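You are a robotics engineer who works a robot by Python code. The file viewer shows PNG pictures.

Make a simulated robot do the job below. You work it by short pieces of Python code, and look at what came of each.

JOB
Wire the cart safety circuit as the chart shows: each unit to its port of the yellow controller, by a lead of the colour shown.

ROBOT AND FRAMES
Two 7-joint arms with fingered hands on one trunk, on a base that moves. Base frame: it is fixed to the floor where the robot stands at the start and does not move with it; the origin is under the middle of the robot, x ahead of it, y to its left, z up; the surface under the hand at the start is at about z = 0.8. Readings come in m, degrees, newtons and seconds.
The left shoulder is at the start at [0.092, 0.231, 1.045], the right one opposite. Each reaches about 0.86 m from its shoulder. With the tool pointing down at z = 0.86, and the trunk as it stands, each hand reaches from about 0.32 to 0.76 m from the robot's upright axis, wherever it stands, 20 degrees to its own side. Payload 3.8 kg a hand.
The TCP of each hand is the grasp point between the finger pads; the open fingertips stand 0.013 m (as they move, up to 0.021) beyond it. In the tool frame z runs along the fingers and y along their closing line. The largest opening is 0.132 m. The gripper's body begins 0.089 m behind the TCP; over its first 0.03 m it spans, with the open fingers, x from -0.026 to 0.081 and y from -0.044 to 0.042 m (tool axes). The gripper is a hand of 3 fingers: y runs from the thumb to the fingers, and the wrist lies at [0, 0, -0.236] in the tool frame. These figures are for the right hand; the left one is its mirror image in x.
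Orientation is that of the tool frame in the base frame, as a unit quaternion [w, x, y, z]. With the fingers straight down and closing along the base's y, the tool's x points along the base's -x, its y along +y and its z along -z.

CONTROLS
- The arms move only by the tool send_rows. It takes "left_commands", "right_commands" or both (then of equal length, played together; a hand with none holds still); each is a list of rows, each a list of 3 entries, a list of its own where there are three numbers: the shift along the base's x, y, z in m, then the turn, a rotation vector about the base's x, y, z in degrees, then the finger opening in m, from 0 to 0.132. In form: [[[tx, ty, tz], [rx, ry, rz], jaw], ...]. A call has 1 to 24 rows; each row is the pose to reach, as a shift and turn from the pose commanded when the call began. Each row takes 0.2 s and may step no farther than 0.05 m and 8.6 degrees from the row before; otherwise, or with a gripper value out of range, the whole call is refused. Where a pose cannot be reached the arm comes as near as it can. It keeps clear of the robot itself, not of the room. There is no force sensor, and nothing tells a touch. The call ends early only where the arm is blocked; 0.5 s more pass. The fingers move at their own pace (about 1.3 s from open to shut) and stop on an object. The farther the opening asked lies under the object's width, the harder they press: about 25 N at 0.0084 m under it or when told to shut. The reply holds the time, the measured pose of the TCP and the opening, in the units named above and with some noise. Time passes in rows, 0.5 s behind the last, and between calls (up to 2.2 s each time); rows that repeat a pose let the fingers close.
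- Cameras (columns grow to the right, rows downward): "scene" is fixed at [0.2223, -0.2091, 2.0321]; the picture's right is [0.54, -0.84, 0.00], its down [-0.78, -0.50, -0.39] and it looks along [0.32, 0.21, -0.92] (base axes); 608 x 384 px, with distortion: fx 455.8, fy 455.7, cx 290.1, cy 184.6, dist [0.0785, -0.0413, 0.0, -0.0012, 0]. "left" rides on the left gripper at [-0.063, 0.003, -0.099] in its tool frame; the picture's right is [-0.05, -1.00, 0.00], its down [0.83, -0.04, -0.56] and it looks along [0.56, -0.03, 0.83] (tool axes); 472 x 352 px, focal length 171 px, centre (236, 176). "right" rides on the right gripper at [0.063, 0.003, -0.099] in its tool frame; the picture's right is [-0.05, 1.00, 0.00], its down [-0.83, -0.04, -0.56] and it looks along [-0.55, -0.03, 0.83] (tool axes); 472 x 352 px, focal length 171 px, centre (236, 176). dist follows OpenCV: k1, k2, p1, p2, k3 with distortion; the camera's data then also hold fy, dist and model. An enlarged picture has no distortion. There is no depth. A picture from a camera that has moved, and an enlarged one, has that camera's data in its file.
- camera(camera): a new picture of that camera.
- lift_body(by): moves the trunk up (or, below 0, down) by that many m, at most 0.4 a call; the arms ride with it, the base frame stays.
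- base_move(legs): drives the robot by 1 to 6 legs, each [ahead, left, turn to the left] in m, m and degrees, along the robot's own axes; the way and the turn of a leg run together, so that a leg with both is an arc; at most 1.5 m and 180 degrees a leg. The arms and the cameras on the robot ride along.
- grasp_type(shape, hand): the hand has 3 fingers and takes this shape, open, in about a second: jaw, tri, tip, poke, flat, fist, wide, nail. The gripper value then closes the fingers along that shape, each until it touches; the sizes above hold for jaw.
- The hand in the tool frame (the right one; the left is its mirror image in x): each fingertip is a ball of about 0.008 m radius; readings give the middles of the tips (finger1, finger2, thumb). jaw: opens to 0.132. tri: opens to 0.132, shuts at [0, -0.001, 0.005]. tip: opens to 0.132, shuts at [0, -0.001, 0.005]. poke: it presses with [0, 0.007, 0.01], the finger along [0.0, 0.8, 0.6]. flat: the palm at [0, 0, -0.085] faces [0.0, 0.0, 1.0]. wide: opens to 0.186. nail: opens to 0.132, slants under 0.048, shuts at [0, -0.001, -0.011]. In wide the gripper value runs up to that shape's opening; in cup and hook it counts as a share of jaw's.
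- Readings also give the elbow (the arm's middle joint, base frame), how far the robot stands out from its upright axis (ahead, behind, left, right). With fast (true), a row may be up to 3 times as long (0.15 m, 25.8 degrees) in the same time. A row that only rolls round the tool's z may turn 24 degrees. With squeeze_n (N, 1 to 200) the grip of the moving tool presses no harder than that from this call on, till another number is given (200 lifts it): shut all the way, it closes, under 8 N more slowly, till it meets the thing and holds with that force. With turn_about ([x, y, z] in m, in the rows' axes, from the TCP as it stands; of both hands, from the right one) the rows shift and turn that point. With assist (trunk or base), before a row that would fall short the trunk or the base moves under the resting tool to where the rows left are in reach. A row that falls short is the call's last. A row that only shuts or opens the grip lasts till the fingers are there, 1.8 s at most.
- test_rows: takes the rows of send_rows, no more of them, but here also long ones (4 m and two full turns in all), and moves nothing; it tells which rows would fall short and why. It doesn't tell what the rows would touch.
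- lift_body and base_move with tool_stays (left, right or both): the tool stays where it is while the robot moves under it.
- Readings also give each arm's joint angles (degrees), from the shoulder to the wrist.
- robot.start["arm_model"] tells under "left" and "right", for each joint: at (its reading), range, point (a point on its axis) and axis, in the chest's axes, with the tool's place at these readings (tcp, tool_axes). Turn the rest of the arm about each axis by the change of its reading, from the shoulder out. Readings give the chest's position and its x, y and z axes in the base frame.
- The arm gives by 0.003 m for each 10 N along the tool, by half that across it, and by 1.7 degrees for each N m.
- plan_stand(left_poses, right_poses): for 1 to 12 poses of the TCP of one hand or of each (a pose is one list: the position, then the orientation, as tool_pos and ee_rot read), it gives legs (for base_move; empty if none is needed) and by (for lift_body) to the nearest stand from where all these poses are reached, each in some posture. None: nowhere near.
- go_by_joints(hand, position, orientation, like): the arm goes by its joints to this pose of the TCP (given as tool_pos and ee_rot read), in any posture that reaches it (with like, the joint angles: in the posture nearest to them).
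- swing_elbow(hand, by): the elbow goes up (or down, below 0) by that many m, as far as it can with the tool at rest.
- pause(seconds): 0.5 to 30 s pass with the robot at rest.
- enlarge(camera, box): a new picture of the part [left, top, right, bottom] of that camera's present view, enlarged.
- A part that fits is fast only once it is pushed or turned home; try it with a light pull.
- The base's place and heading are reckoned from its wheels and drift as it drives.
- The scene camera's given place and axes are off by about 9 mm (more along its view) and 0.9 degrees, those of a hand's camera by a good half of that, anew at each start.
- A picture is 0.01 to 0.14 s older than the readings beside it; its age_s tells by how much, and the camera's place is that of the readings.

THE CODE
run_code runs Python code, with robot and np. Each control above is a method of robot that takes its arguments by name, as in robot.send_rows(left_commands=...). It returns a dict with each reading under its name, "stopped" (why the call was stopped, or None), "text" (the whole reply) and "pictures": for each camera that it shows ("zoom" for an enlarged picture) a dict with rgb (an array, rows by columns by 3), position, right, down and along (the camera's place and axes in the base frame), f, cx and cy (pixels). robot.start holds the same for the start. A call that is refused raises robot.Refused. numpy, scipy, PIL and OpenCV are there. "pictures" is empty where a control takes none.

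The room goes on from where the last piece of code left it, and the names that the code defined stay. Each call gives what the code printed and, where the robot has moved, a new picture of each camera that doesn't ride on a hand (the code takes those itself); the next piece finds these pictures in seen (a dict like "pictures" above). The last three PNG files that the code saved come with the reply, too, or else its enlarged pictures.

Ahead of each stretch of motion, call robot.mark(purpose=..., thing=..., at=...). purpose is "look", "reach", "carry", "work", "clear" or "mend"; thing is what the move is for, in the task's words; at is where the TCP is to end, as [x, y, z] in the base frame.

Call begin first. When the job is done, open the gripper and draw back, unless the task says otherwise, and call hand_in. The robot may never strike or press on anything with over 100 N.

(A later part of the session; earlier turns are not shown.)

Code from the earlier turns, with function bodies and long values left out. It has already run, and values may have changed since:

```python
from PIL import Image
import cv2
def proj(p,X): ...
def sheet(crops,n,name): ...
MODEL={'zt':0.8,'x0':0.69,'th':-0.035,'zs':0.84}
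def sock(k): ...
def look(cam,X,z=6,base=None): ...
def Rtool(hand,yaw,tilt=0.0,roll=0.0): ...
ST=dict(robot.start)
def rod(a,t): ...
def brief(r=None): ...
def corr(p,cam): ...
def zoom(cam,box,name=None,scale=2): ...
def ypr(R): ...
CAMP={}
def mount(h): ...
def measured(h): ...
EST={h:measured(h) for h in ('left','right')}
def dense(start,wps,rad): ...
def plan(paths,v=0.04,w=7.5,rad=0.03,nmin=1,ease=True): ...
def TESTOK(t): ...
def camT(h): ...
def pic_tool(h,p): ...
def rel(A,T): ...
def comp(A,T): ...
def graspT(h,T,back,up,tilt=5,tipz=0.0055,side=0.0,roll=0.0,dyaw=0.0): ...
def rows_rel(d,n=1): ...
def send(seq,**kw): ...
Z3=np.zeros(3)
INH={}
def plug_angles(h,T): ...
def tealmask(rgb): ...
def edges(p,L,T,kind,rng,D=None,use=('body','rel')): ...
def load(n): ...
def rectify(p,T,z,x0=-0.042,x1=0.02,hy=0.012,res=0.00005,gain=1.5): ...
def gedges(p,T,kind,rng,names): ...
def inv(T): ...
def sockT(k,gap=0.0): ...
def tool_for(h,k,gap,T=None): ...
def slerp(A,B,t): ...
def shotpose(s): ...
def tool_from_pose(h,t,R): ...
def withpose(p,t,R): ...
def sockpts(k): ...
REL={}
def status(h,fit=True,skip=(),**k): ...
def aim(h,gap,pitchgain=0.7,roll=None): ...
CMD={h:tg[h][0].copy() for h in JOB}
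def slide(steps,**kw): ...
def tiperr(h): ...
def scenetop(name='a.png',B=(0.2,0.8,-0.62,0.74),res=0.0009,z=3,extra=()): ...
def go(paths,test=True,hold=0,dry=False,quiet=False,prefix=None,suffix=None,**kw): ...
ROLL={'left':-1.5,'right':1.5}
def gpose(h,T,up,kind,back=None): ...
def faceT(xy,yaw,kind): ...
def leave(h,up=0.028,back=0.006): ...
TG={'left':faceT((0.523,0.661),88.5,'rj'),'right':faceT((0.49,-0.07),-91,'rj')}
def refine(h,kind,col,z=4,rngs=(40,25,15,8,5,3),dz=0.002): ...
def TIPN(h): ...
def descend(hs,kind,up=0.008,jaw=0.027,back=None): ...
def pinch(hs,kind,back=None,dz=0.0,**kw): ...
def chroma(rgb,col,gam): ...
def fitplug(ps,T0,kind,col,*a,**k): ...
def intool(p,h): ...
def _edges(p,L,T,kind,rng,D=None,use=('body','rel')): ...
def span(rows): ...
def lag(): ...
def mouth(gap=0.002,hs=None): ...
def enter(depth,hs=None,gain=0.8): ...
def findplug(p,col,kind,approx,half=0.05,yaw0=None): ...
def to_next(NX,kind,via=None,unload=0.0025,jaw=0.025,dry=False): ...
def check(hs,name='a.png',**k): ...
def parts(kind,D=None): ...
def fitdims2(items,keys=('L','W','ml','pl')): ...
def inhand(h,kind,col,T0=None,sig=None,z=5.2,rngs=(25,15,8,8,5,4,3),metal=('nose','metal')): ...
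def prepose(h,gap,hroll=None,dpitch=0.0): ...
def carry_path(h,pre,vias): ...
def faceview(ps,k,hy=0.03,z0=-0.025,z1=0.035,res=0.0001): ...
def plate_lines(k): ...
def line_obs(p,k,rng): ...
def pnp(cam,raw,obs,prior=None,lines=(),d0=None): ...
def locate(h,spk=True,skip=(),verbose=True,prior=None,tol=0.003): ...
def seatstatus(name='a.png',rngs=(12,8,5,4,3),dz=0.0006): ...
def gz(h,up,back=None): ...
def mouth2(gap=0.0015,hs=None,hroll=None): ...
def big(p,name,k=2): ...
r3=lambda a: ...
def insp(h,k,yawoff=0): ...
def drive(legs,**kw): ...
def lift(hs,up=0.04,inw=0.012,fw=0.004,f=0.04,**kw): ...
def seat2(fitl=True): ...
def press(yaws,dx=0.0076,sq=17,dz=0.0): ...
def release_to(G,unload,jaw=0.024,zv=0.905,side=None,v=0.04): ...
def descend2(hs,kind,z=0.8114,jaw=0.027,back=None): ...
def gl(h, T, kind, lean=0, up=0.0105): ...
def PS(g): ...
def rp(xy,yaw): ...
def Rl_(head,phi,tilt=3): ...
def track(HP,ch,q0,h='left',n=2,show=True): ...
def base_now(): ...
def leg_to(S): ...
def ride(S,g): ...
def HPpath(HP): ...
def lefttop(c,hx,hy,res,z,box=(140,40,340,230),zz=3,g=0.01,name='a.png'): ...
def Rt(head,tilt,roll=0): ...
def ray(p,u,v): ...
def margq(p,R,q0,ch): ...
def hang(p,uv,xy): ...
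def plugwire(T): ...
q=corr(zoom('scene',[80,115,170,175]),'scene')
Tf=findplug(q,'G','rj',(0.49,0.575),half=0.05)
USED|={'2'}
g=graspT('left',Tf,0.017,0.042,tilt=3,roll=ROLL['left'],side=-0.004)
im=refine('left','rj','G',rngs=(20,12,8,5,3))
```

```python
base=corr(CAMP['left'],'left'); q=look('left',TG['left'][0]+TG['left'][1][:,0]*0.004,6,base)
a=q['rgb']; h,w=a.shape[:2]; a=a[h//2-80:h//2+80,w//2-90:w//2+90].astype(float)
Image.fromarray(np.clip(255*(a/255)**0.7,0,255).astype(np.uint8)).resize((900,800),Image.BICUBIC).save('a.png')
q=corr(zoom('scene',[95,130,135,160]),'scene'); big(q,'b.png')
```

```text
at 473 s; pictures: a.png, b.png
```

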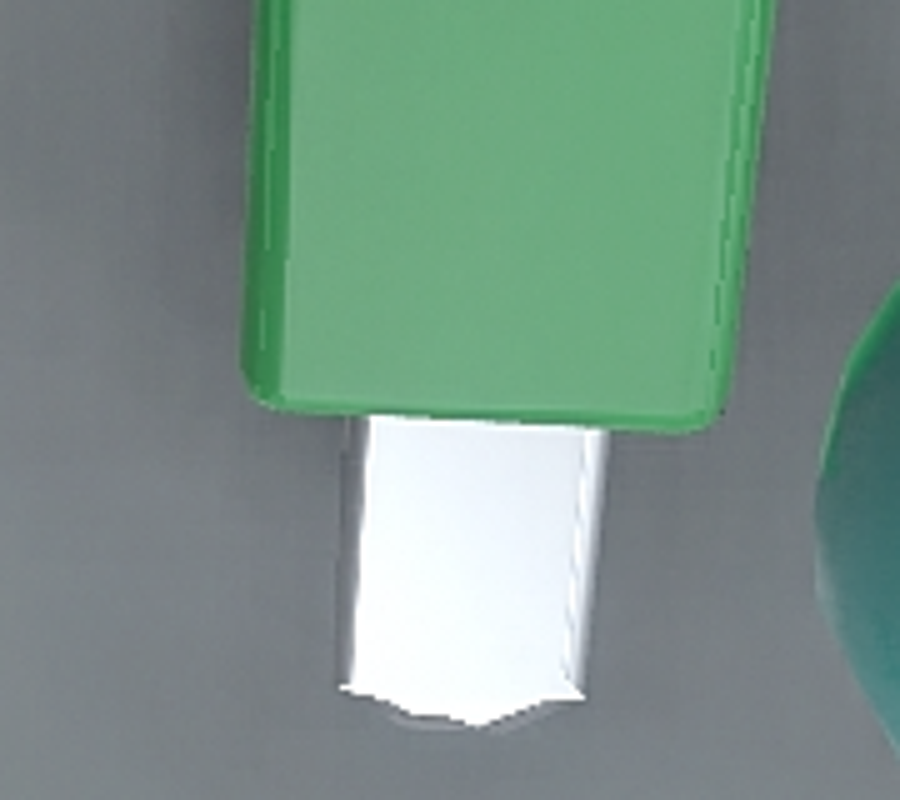

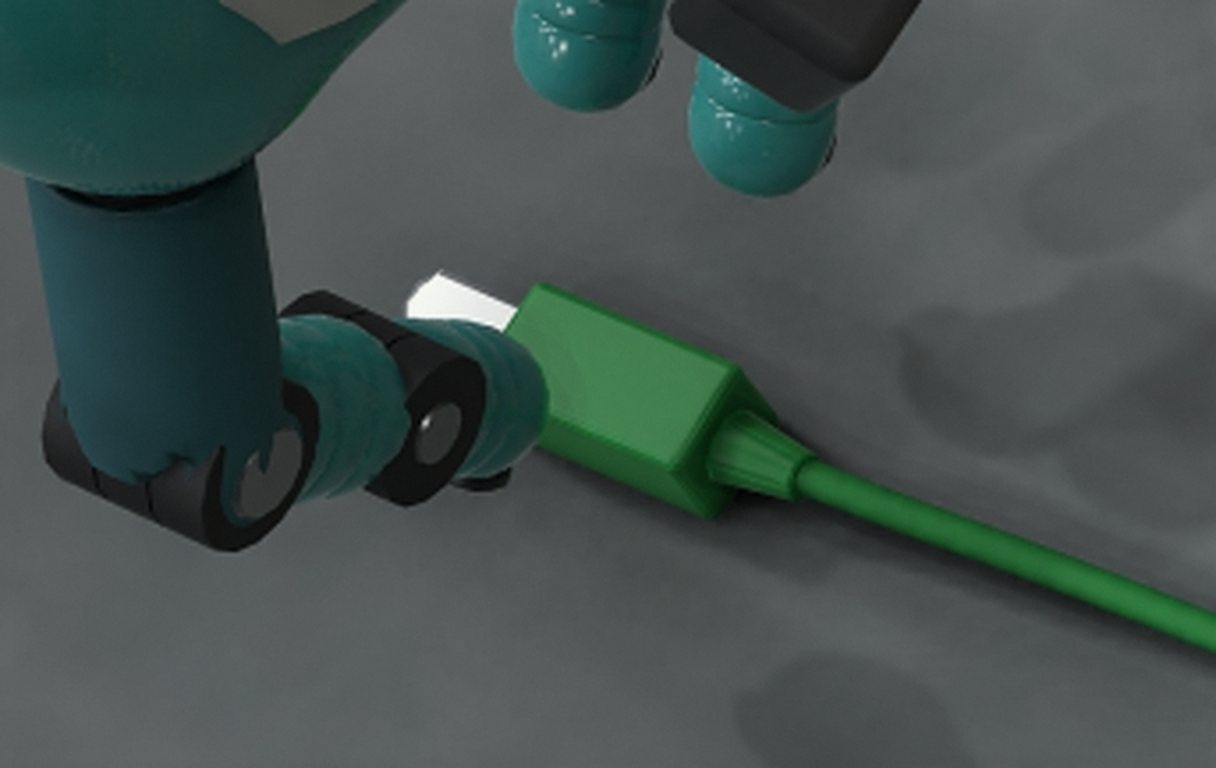

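```python
A=EST['left']; Rp=TG['left'][1]
tgt=A[0]+Rp@np.array([-0.0005,0.0014,-0.0300])
robot.mark(purpose='mend',thing='tip the green plug back onto its flat side',at=tgt.tolist())
r=go({'left':[(tgt,A[1],0.027)]},v=0.011,nmin=4,test=False)
im=refine('left','rj','G',rngs=(20,12,8,5,3)); sheet([im],1,'a.png'); print(ST['left_fingertips'])
```

```text
left 5 rows; at [0.4772 0.5446 0.8156] err mm [-0.7 -0.7  1.8] deg [0.01 0.13 0.02] open 0.027
left plug [0.4704 0.5612 0.8056] yaw 97.3 153 0.2 tips in plug frame mm [[-29.0, -26.0, 4.2], [-5.0, -26.2, 5.0], [-16.8, 17.9, 4.8]]
[[-0.0128, 0.0211, 0.0054], [0.0127, 0.0206, 0.0046], [0.0004, -0.022, 0.0038]]
at 475 s; pictures: scene, a.png
```

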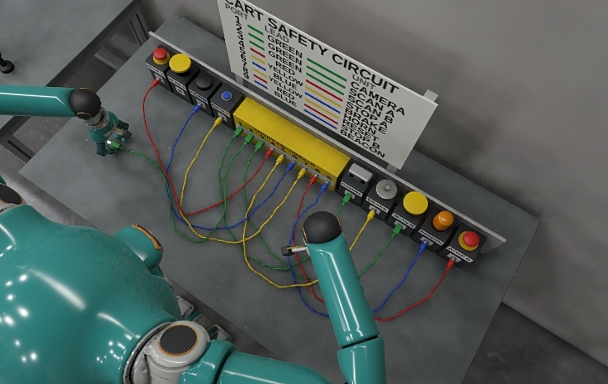

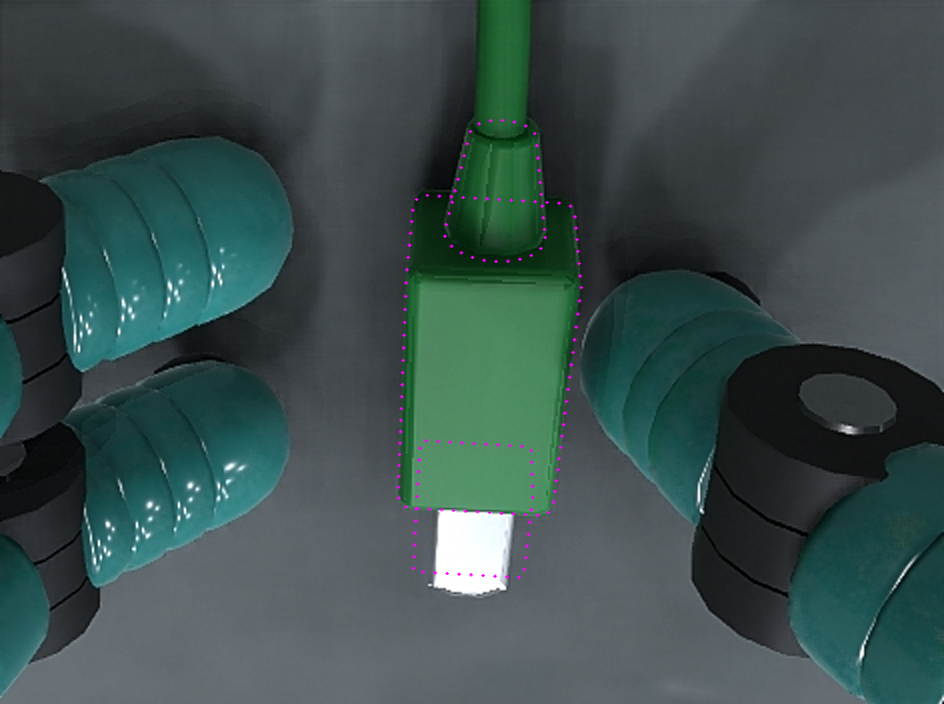

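```python
Rp=TG['left'][1]
seq=[(Rp@np.array([0,y,z])*1e-3,Z3,0.027) for y,z in ((-2.8,1.2),(-6,5.0),(-9.5,8.3),(-13.5,10.6),(-17.5,11.8))]
r=send({'left':seq}); CMD['left']=CMD['left']+seq[-1][0]
T0=TG['left']; TG['left']=(T0[0]+Rp@np.array([0,-0.014,0]),T0[1])
im=refine('left','rj','G',rngs=(40,25,15,8,5,3)); sheet([im],1,'a.png')
```

```text
left at [0.4945 0.5468 0.8271] err mm [ 0.2 -0.2 -0.2] deg [-0.01 -0.01  0.03] open 0.027 [[-0.0128, 0.0211, 0.0054], [0.0127, 0.0206, 0.0046], [0.0004, -0.022, 0.0038]]
left plug [0.5018 0.564  0.8058] yaw 59.9 167 0.27 tips in plug frame mm [[-13.8, -27.3, 15.3], [5.4, -12.8, 16.0], [-30.7, 15.1, 15.8]]
at 476 s; pictures: scene, a.png
```

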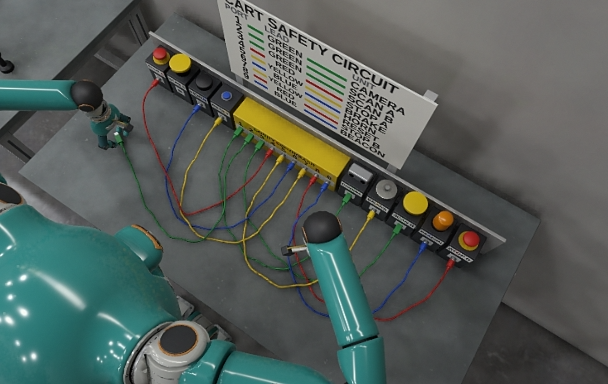

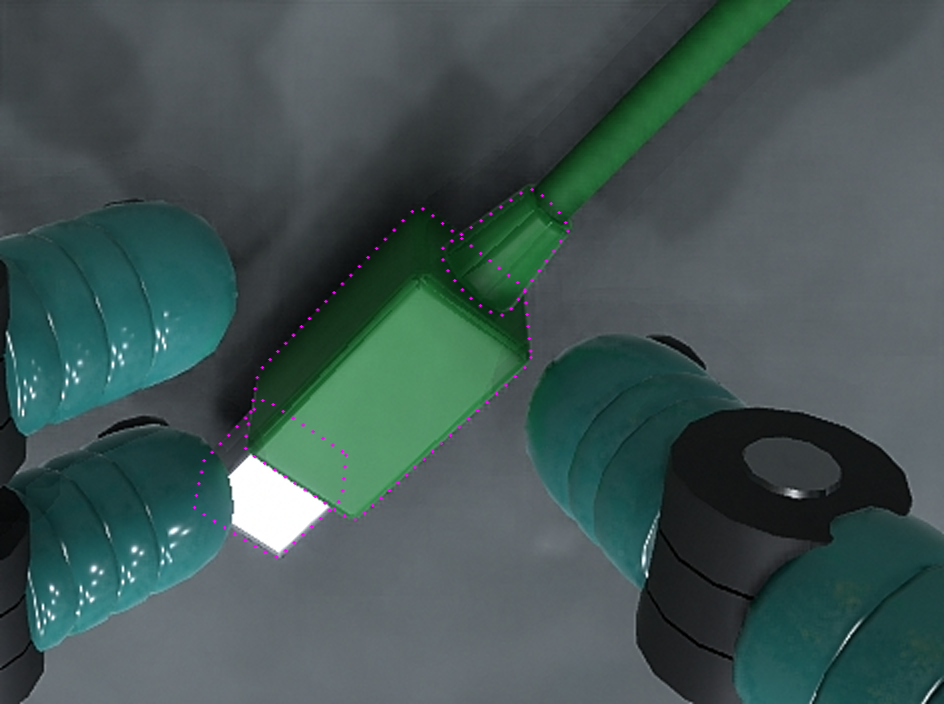

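```python
g=gl('left',TG['left'],'rj',0); g[0][2]=0.8115
robot.mark(purpose='reach',thing='free plug of the green lead',at=g[0].tolist())
A=EST['left']
mid=g[0].copy(); mid[2]=0.825
r=go({'left':[(mid,slerp(A[1],g[1],0.9),0.027),(g[0],g[1],0.027)]},v=0.009,w=7,rad=0.005,test=False)
im=refine('left','rj','G',rngs=(20,12,8,5,3)); sheet([im],1,'a.png'); print(ST['left_fingertips'])
```

```text
left 9 rows; at [0.4909 0.5472 0.8158] err mm [-1.  -0.1  4.3] deg [ 0.41 -0.08 -0.06] open 0.0277
left plug [0.5013 0.5635 0.8062] yaw 60.1 186 0.22 tips in plug frame mm [[-31.1, -21.6, 3.8], [-7.1, -21.7, 4.6], [-18.9, 23.1, 4.5]]
[[-0.0128, 0.0211, 0.0054], [0.0127, 0.0206, 0.0046], [0.0002, -0.0228, 0.0038]]
at 478 s; pictures: scene, a.png
```

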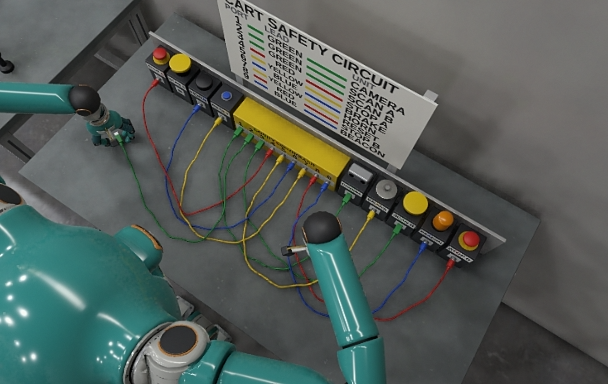

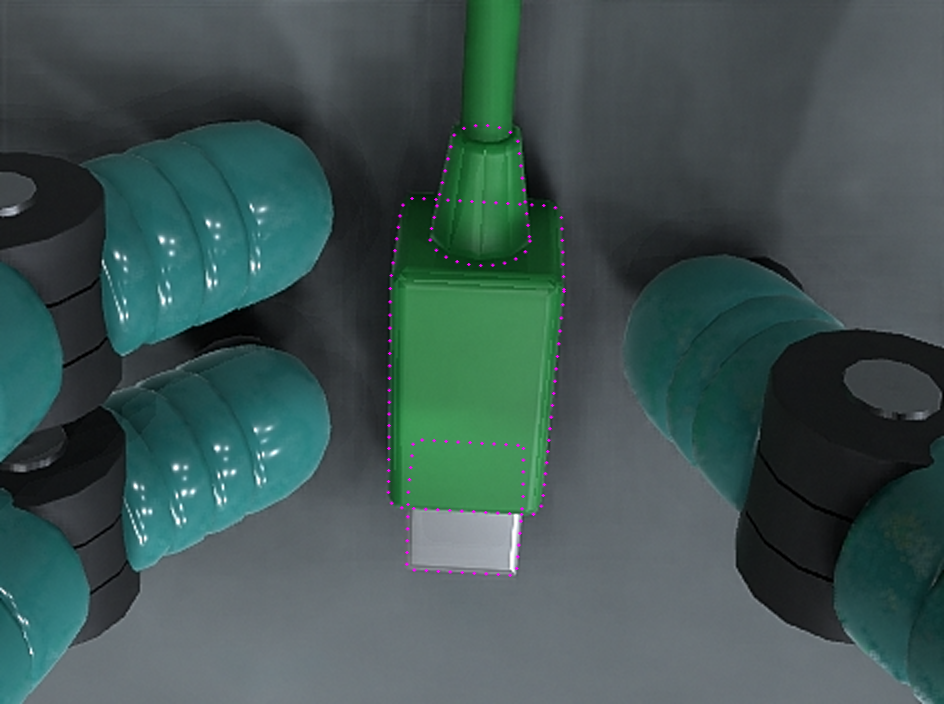

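```python
ims=pinch(['left'],'rj',dz=-0.002,squeeze_n=22)
a=plug_angles('left',INH['left'])
assert 0.017<a[1][0]<0.0225 and abs(a[0][2])<10
robot.mark(purpose='carry',thing='green plug to SCAN A',at=(sock('SCANA')+[-0.041,0,0.007]).tolist())
r=lift(['left'],up=0.05,inw=0.008,fw=0.008)
check(['left'])
```

```text
left correction [ 0. -0. -2.]
left at [0.493  0.5463 0.8129] err mm [ 1.6 -0.6 -0.8] deg [-0.44 -0.35  0.12] open 0.02 [[-0.0122, 0.0139, 0.0032], [0.0118, 0.0141, 0.0035], [0.0, -0.0118, 0.0008]]
left in hand [19.  -0.2 -5. ] [2.6 1.6 3.3] 151 0.28 tips [[-31.4, -12.2, 2.3], [-7.5, -13.4, 3.5], [-18.2, 13.1, 3.9]]
left 7 rows; at [0.5003 0.539  0.8591] err mm [ 0.3 -0.3 -0.4] deg [-0.32 -0.1   0.05] open 0.0171
left in hand [19.9  0.  -6.8] [2.5 0.2 2. ] 154 0.53 open 0.0171 tips [[-32.0, -11.5, 2.2], [-8.2, -13.4, 3.8], [-19.0, 14.3, 4.3]]
at 481 s; pictures: scene, a.png
```

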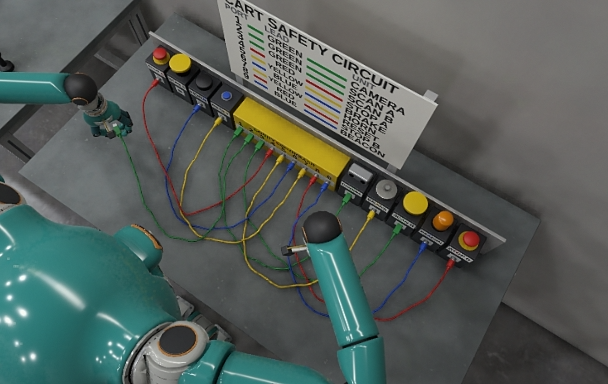

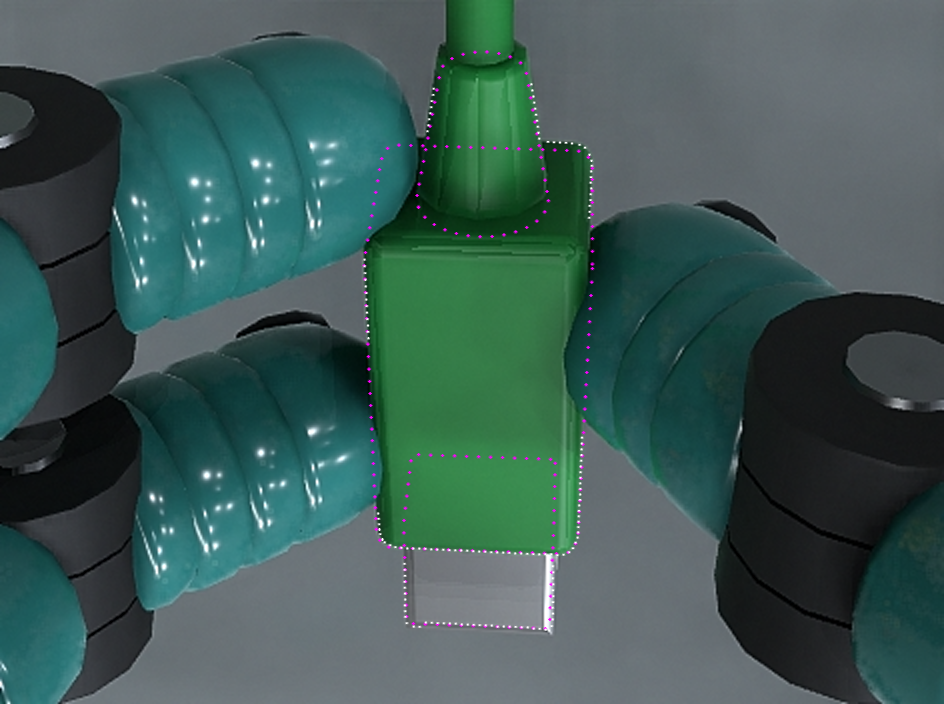

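```python
pre=prepose('left',0.008); print(pre[0],ypr(pre[1]))
P={'left':carry_path('left',pre,[(0.555,0.505,0.876,0.55)])}
r=go(P,v=0.022,w=6.0,rad=0.03)
im=status('left'); sheet([im],1,'a.png'); lag()
```

```text
[0.6636 0.4781 0.8576] [ -4.7668   3.708  177.9785]
left 14 rows; at [0.6631 0.4794 0.857 ] err mm [-0.5  1.2 -0.6] deg [0.11 0.02 0.23] open 0.0171
left located by SCANA ........ med 1.2 lines 25 0.19 d mm [-0.76 -0.04  0.33] sd [0.24 0.17 0.16]
   in hand [20.   0.3 -6.2] [3.3 5.4 3.3] 161 0.23
   face [-22.01   1.51   0.3 ] TIP [-8.75  1.77  1.23] angles [1.1 4.  1.6]
left located - commanded [-0.92  1.09 -0.31]
at 484 s; pictures: scene, a.png
```

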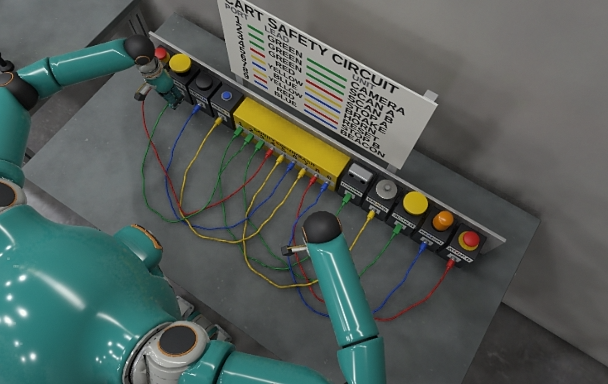

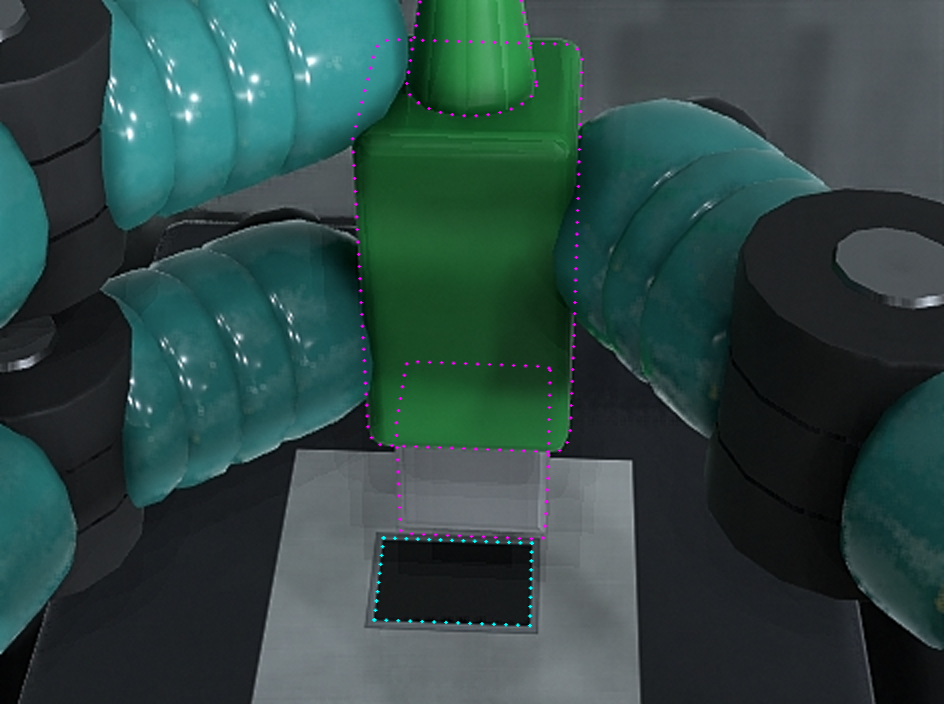

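```python
r=mouth2(0.0018)
im=status('left'); sheet([im],1,'a.png'); lag()
```

```text
left 4 rows; at [0.6691 0.4771 0.8583] err mm [-0.8 -0.9  0.4] deg [-0.33  0.15 -0.2 ] open 0.0171
left located by ....... med 1.1 lines 18 0.17 d mm [ 0.37 -0.62 -0.09] sd [0.24 0.17 0.19]
   in hand [19.3  0.2 -5.7] [3.1 3.4 2.2] 156 0.28
   face [-16.09  -1.42   0.77] TIP [-2.79 -1.54  0.61] angles [-0.5 -0.7 -1.4]
left located - commanded [-0.23 -1.27  0.29]
at 485 s; pictures: scene, a.png
```

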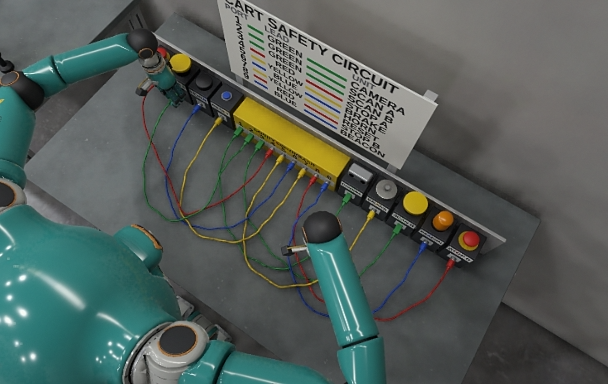

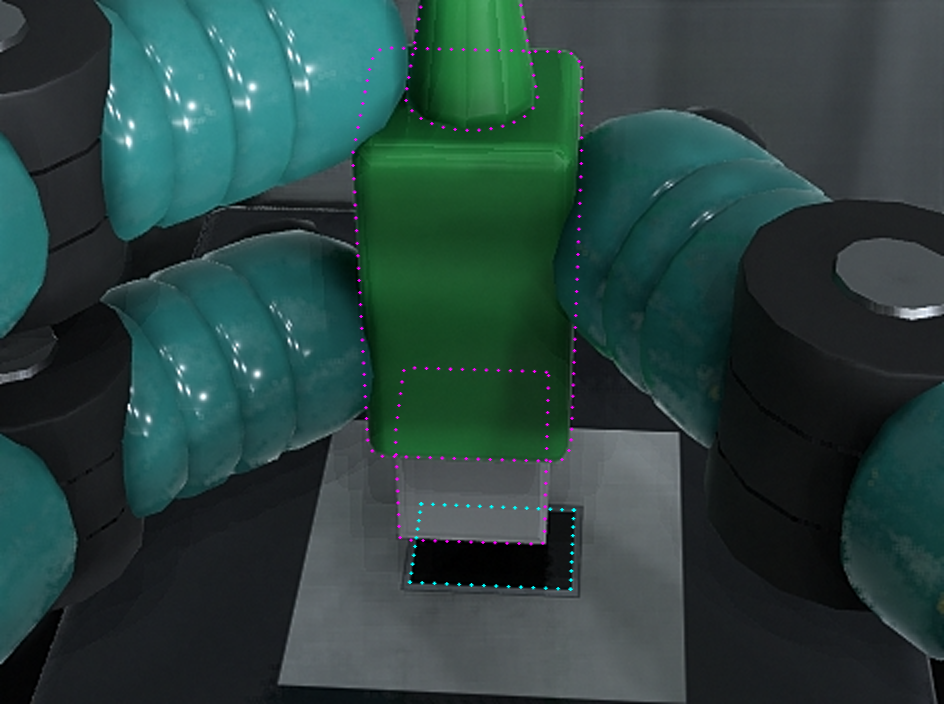

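```python
r=slide({'left':[(0.0006,0.0009,-0.0002),(0.0012,0.0013,-0.0003)]})
im=status('left'); sheet([im],1,'a.png'); lag()
```

```text
left at [0.6724 0.4782 0.8582] err mm [1.5 0.2 0.3] deg [-0.18 -0.01 -0.01] open 0.0171 [[-0.012, 0.0129, 0.0041], [0.0119, 0.0138, 0.0046], [0.0001, -0.0133, 0.0021]]
left located by ........ med 1.4 lines 15 0.06 d mm [-0.59  0.04 -0.25] sd [0.24 0.17 0.2 ]
   in hand [19.9  0.3 -6.4] [3.1 3.7 3.2] 158 0.35
   face [-12.73   0.23  -0.16] TIP [ 0.57  0.09 -0.23] angles [-0.6 -0.3 -0.5]
left located - commanded [ 1.29 -0.8   0.3 ]
at 486 s; pictures: scene, a.png
```

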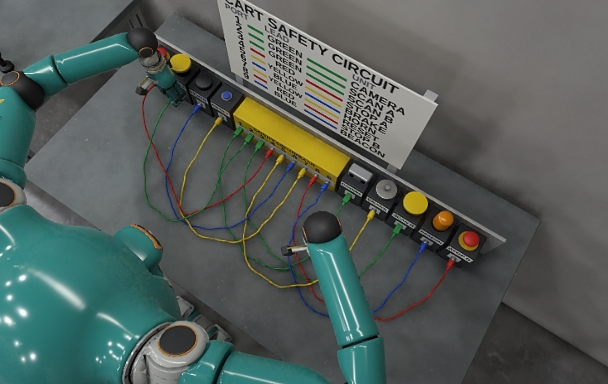

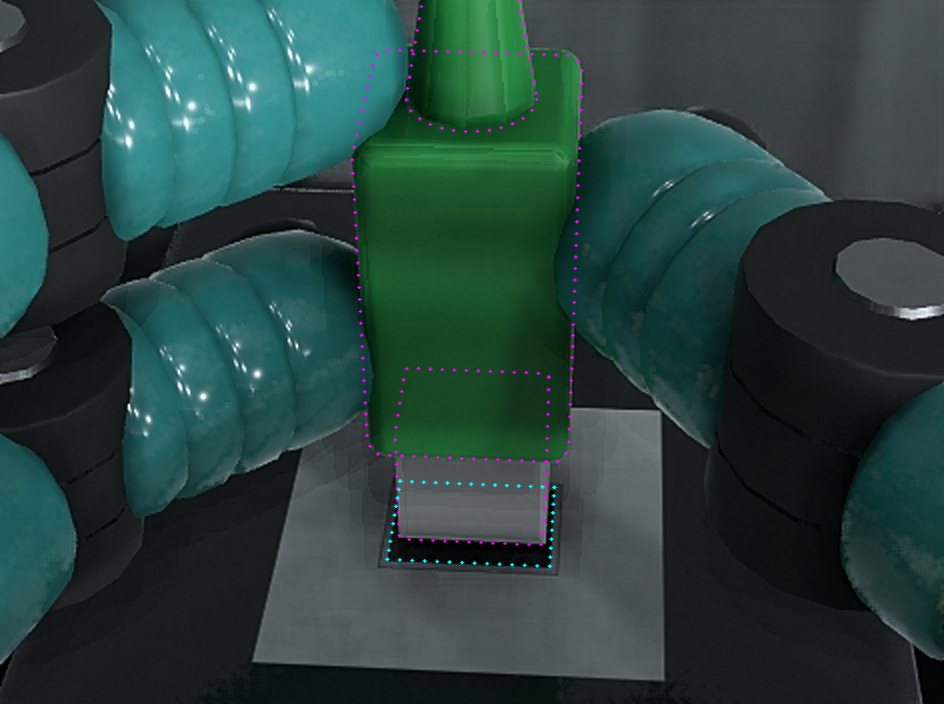

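```python
robot.mark(purpose='work',thing='green plug into SCAN A',at=[0.685,0.478,0.858])
r=slide({'left':[(0.002,0,0),(0.0045,0,0),(0.007,0,0)]})
seatstatus('b.png')
di=REL['left'][0][0]+0.85*REL['left'][0][2]
if di>-0.0085:
    tot=-di+0.0062
    r=slide({'left':[(x*tot,0,0) for x in (0.17,0.4,0.63,0.83,1)]},squeeze_n=25)
    seatstatus()
```

```text
left at [0.6766 0.4766 0.8581] err mm [-2.9 -1.5  0.2] deg [0.12 0.11 0.15] open 0.0148 [[-0.012, 0.0129, 0.0041], [0.0122, 0.0132, 0.0032], [-0.0006, -0.0123, 0.0018]]
left located by ...... med 1.2 lines 15 0.26 d mm [-1.44  0.69 -0.43] sd [0.24 0.17 0.21]
   in hand [19.7  0.3 -6.1] [4.1 3.8 2.2] 102 0.21
   face [-9.42 -0.38  0.39] TIP [ 3.88 -0.24  0.3 ] angles [ 0.6 -0.4 -1.3]
   DEPTH INDEX -9.09
left located - commanded [-2.15 -1.58  0.61]
at 487 s; pictures: scene, b.png
```

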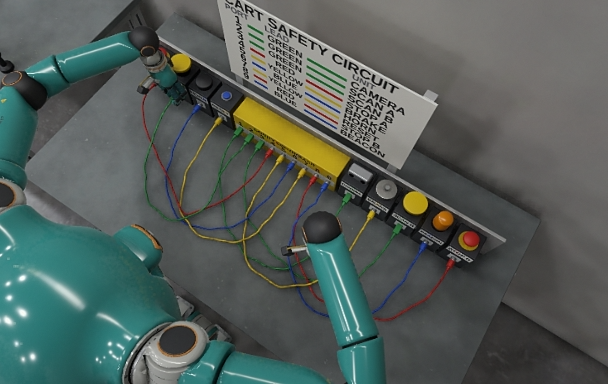

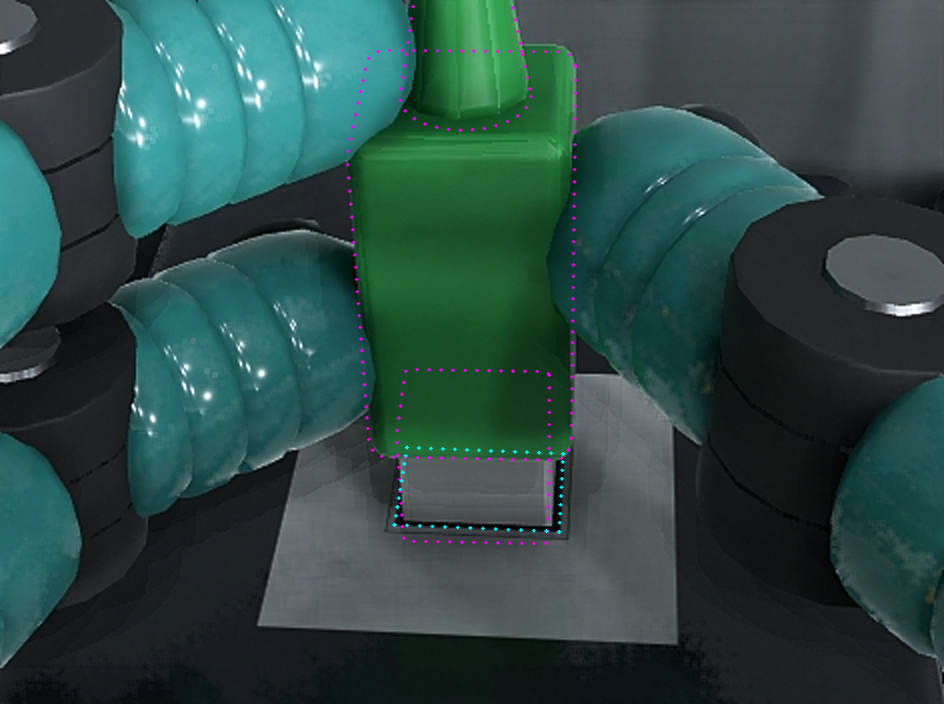

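```python
r=slide({'left':[(x,0.0003,0) for x in (0.002,0.0045,0.007,0.0095,0.012,0.0138)]},squeeze_n=25)
seatstatus()
```

```text
left at [0.6852 0.477  0.8581] err mm [-4.6 -0.2 -0.1] deg [-0.03  0.54 -0.15] open 0.0141 [[-0.012, 0.0129, 0.0041], [0.0122, 0.0132, 0.0032], [-0.0006, -0.0123, 0.0018]]
left located by ........ med 1.3 lines 6 0.37 d mm [-0.5   0.7   0.28] sd [0.24 0.2  0.21]
   in hand [18.8  0.1 -5.4] [4.2 3.8 1.7] 96 0.25
   face [-0.83 -0.29  1.01] TIP [12.46 -0.17  0.8 ] angles [ 0.5 -0.9 -1.8]
   DEPTH INDEX 0.02
left located - commanded [-6.45 -1.6   0.63]
at 488 s; pictures: scene, a.png
```

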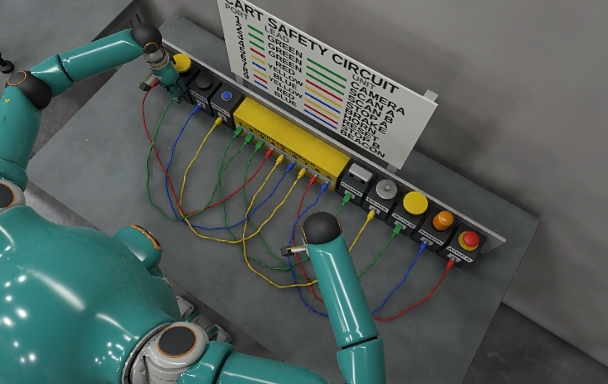

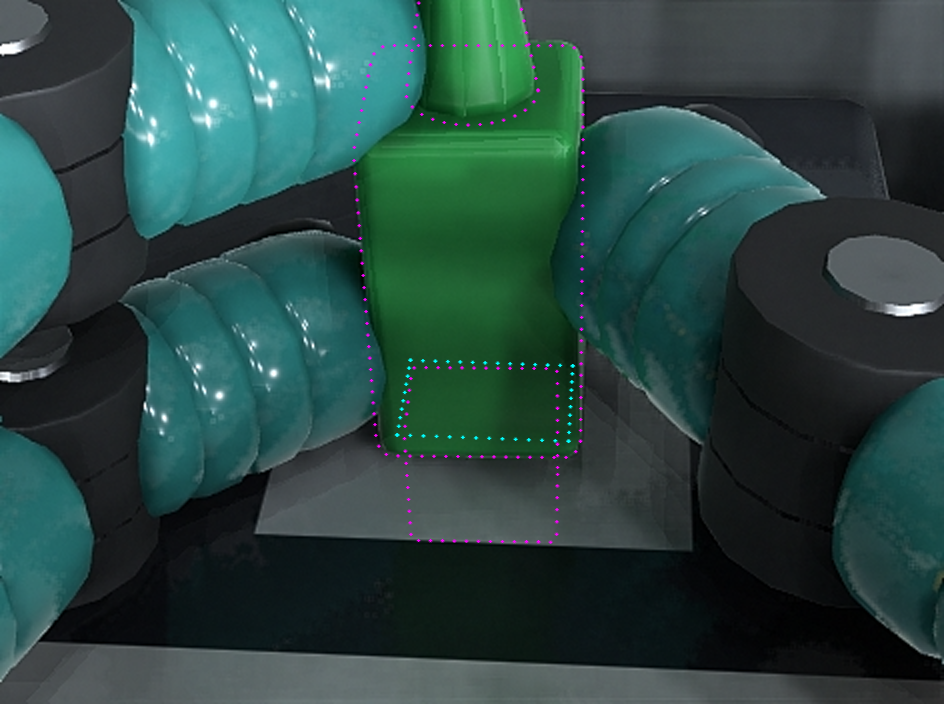

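```python
r=slide({'left':[(0.0008,0.0003,0,0,r3(-1.0)),(0.002,0.0007,0,0,r3(-2.0))]})
seatstatus()
```

```text
left at [0.6857 0.4772 0.8579] err mm [-1.7 -0.8 -0.3] deg [0.15 0.11 0.23] open 0.0141 [[-0.012, 0.0129, 0.0041], [0.0122, 0.0132, 0.0032], [-0.0006, -0.0123, 0.0018]]
left located by ........ med 1.0 lines 6 0.16 d mm [0.72 0.73 0.38] sd [0.24 0.19 0.21]
   in hand [18.3 -0.1 -5.1] [4.4 3.8 1.3] 100 0.36
   face [-1.03 -0.13  1.39] TIP [12.26 -0.37  1.14] angles [-1.  -1.1 -2. ]
   DEPTH INDEX 0.15
left located - commanded [-8.07 -1.55  0.68]
at 489 s; pictures: scene, a.png
```

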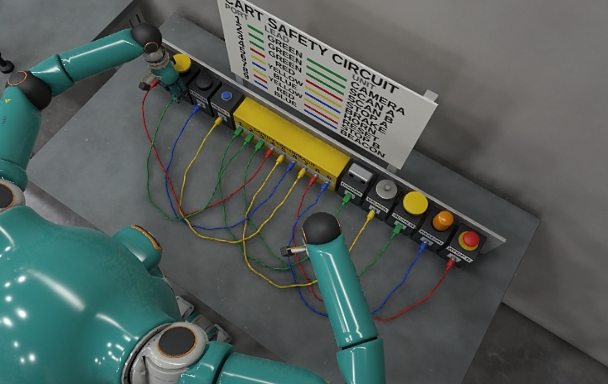

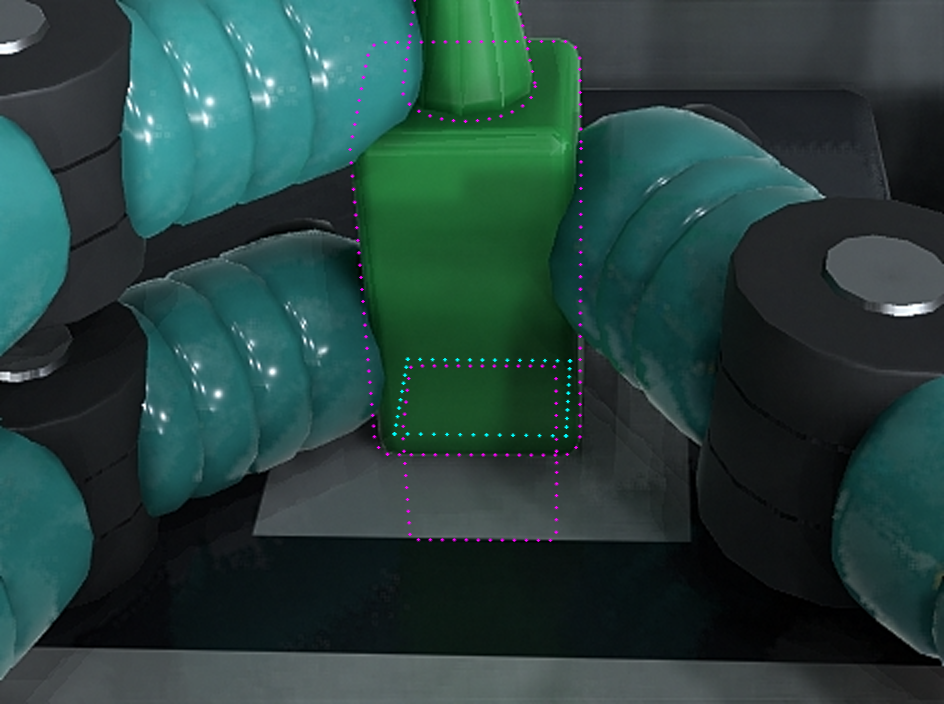

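```python
robot.mark(purpose='work',thing='light pull on the green plug in SCAN A',at=[0.685,0.477,0.858])
r=slide({'left':[(-0.0035,0,0),(-0.007,0,0),(-0.0095,0,0),(-0.0108,0,0)]})
seatstatus()
```

```text
left at [0.6846 0.4784 0.8578] err mm [ 9.5 -0.1 -0.4] deg [-0.4  -0.69 -0.1 ] open 0.0132 [[-0.0118, 0.0121, 0.0043], [0.0118, 0.0134, 0.0047], [-0.0006, -0.0123, 0.0018]]
left located by ....... med 0.9 lines 10 0.18 d mm [ 0.14 -0.43  0.59] sd [0.23 0.17 0.21]
   in hand [19.5 -0.  -5.2] [4.9 3.8 1.5] 98 0.33
   face [-1.18 -0.18  1.51] TIP [12.12 -0.31  1.42] angles [-0.6 -0.4 -2.1]
   DEPTH INDEX 0.1
left located - commanded [ 1.27 -1.42  0.77]
at 490 s; pictures: scene, a.png
```

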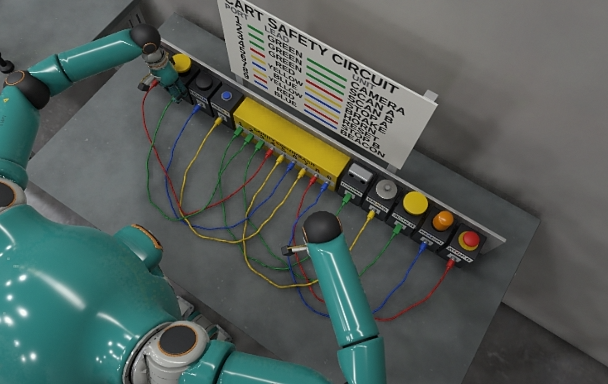

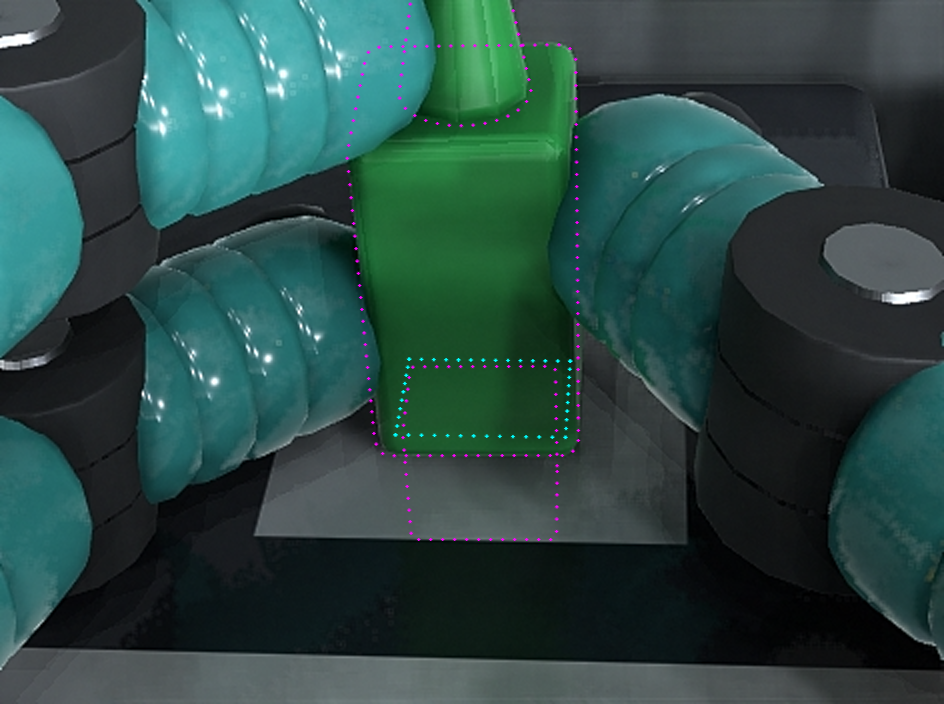

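```python
USED|={'SCANA'}
A=EST['left']; end=(np.array([0.50,0.56,1.00]),Rtool('left',-8,6,0))
robot.mark(purpose='clear',thing='green plug in SCAN A',at=end[0].tolist())
P={'left':[(A[0]+[-0.008,0,0.030],A[1],0.028),(np.array([0.62,0.50,0.94]),slerp(A[1],end[1],0.4),0.05),(end[0],end[1],0.07)]}
u=np.array([0.0013,0,0])
r=go(P,prefix={'left':[(u,0.0),(u,0.026)]},v=0.03,rad=0.02)
brief()
T=scenetop('a.png',B=(0.25,0.85,-0.62,0.74),res=0.0009)
```

```text
left 13 rows; at [0.4985 0.5612 0.9998] err mm [-1.5  1.2 -0.2] deg [0.12 0.27 0.06] open 0.0683
left [0.4958 0.5655 0.9994] open 0.0683 q [ 52 108 -29 124 104 -82 -54] elbow [0.24 0.75 1.24]
right [ 0.4663 -0.1339  0.9722] open 0.0276 q [ 73  93 -48 125  97 -90   4] elbow [ 0.24 -0.33  1.2 ]
base [0.0987, 0.2097, -3.4] chest [0.1101, 0.2125, 1.1524] [0.9602, -0.0596, -0.2729] trunk [-0.447, 0.035] t 494.6 stopped None
at 495 s; pictures: scene, a.png
```

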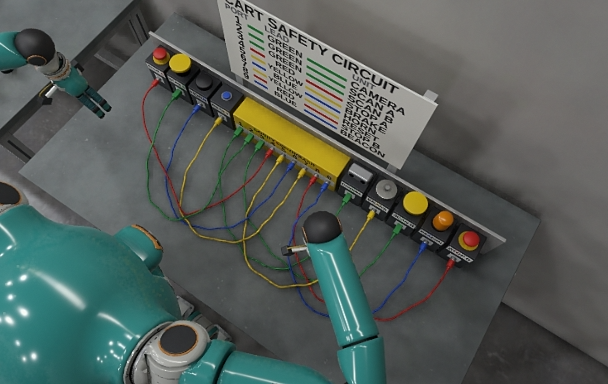

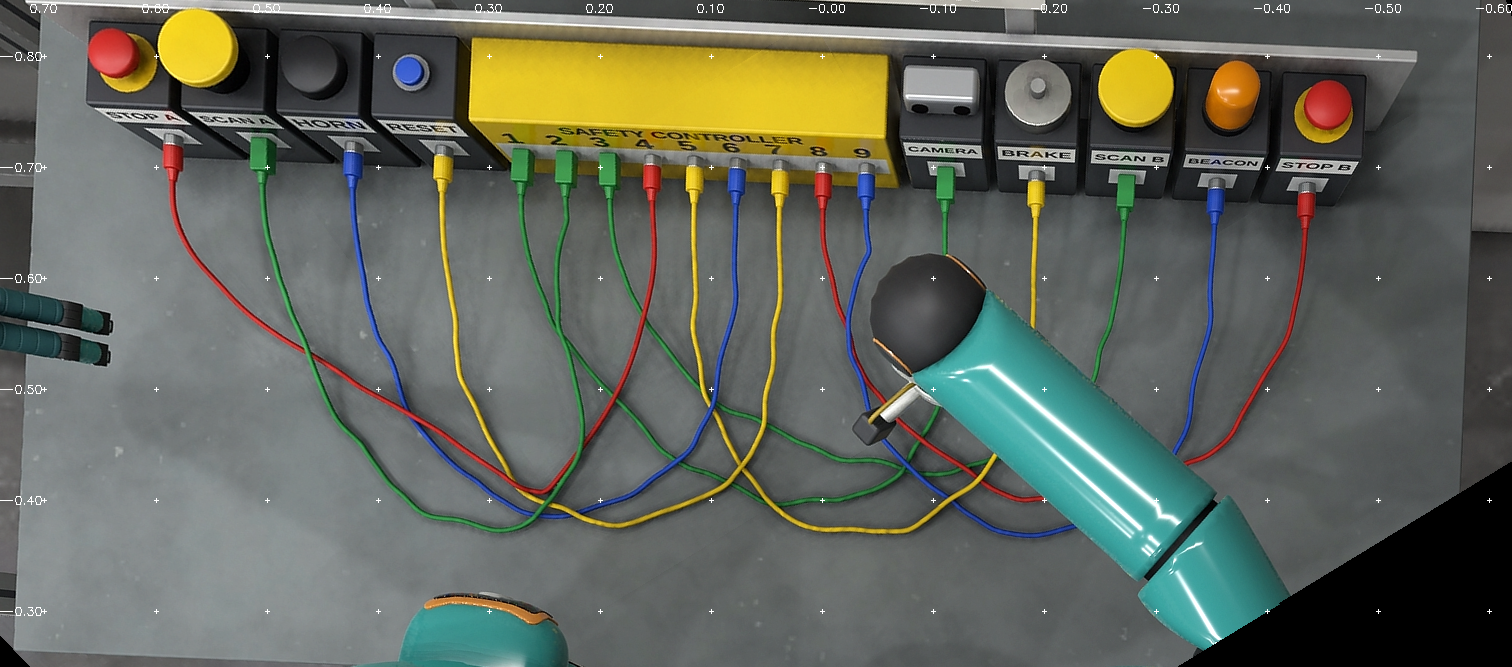

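```python
from PIL import ImageDraw
bs=corr(seen['scene'],'scene')
order=['STOPA','SCANA','HORN','RESET','1','2','3','4','5','6','7','8','9','CAMERA','BRAKE','SCANB','BEACON','STOPB']
COLS=dict(zip(order,'RGBYGGGRYBYRBGYGBR'))
ims=[]; ZP={}
for k in order:
    q=look('scene',sock(k)+[-0.012,0,0],6,bs); ZP[k]=q
    c=sock(k); res=0.00016; R=rod([0,0,1],MODEL['th'])
    xs=np.arange(0.018,-0.046,-res); ys=np.arange(0.02,-0.02,-res); X,Y=np.meshgrid(xs,ys,indexing='ij')
    Pw=c+np.stack([X,Y,0*X],-1).reshape(-1,3)@R.T; uv=proj(q,Pw).reshape(X.shape+(2,)).astype(np.float32)
    im=cv2.remap(q['rgb'],uv[...,0],uv[...,1],cv2.INTER_CUBIC); im=Image.fromarray(np.clip(im*1.25,0,255).astype(np.uint8)); d=ImageDraw.Draw(im); d.text((4,4),k,fill=(255,255,255))
    for xm in (0,-0.0274,):
        v=(0.018-xm)/res; d.line([(0,v),(30,v)],fill=(255,0,255)); d.line([(220,v),(250,v)],fill=(255,0,255))
    ims.append(np.array(im))
sheet(ims,6,'a.png')
q=corr(zoom('scene',[200,0,450,175]),'scene'); big(q,'b.png')
```

```text
at 495 s; pictures: a.png, b.png
```

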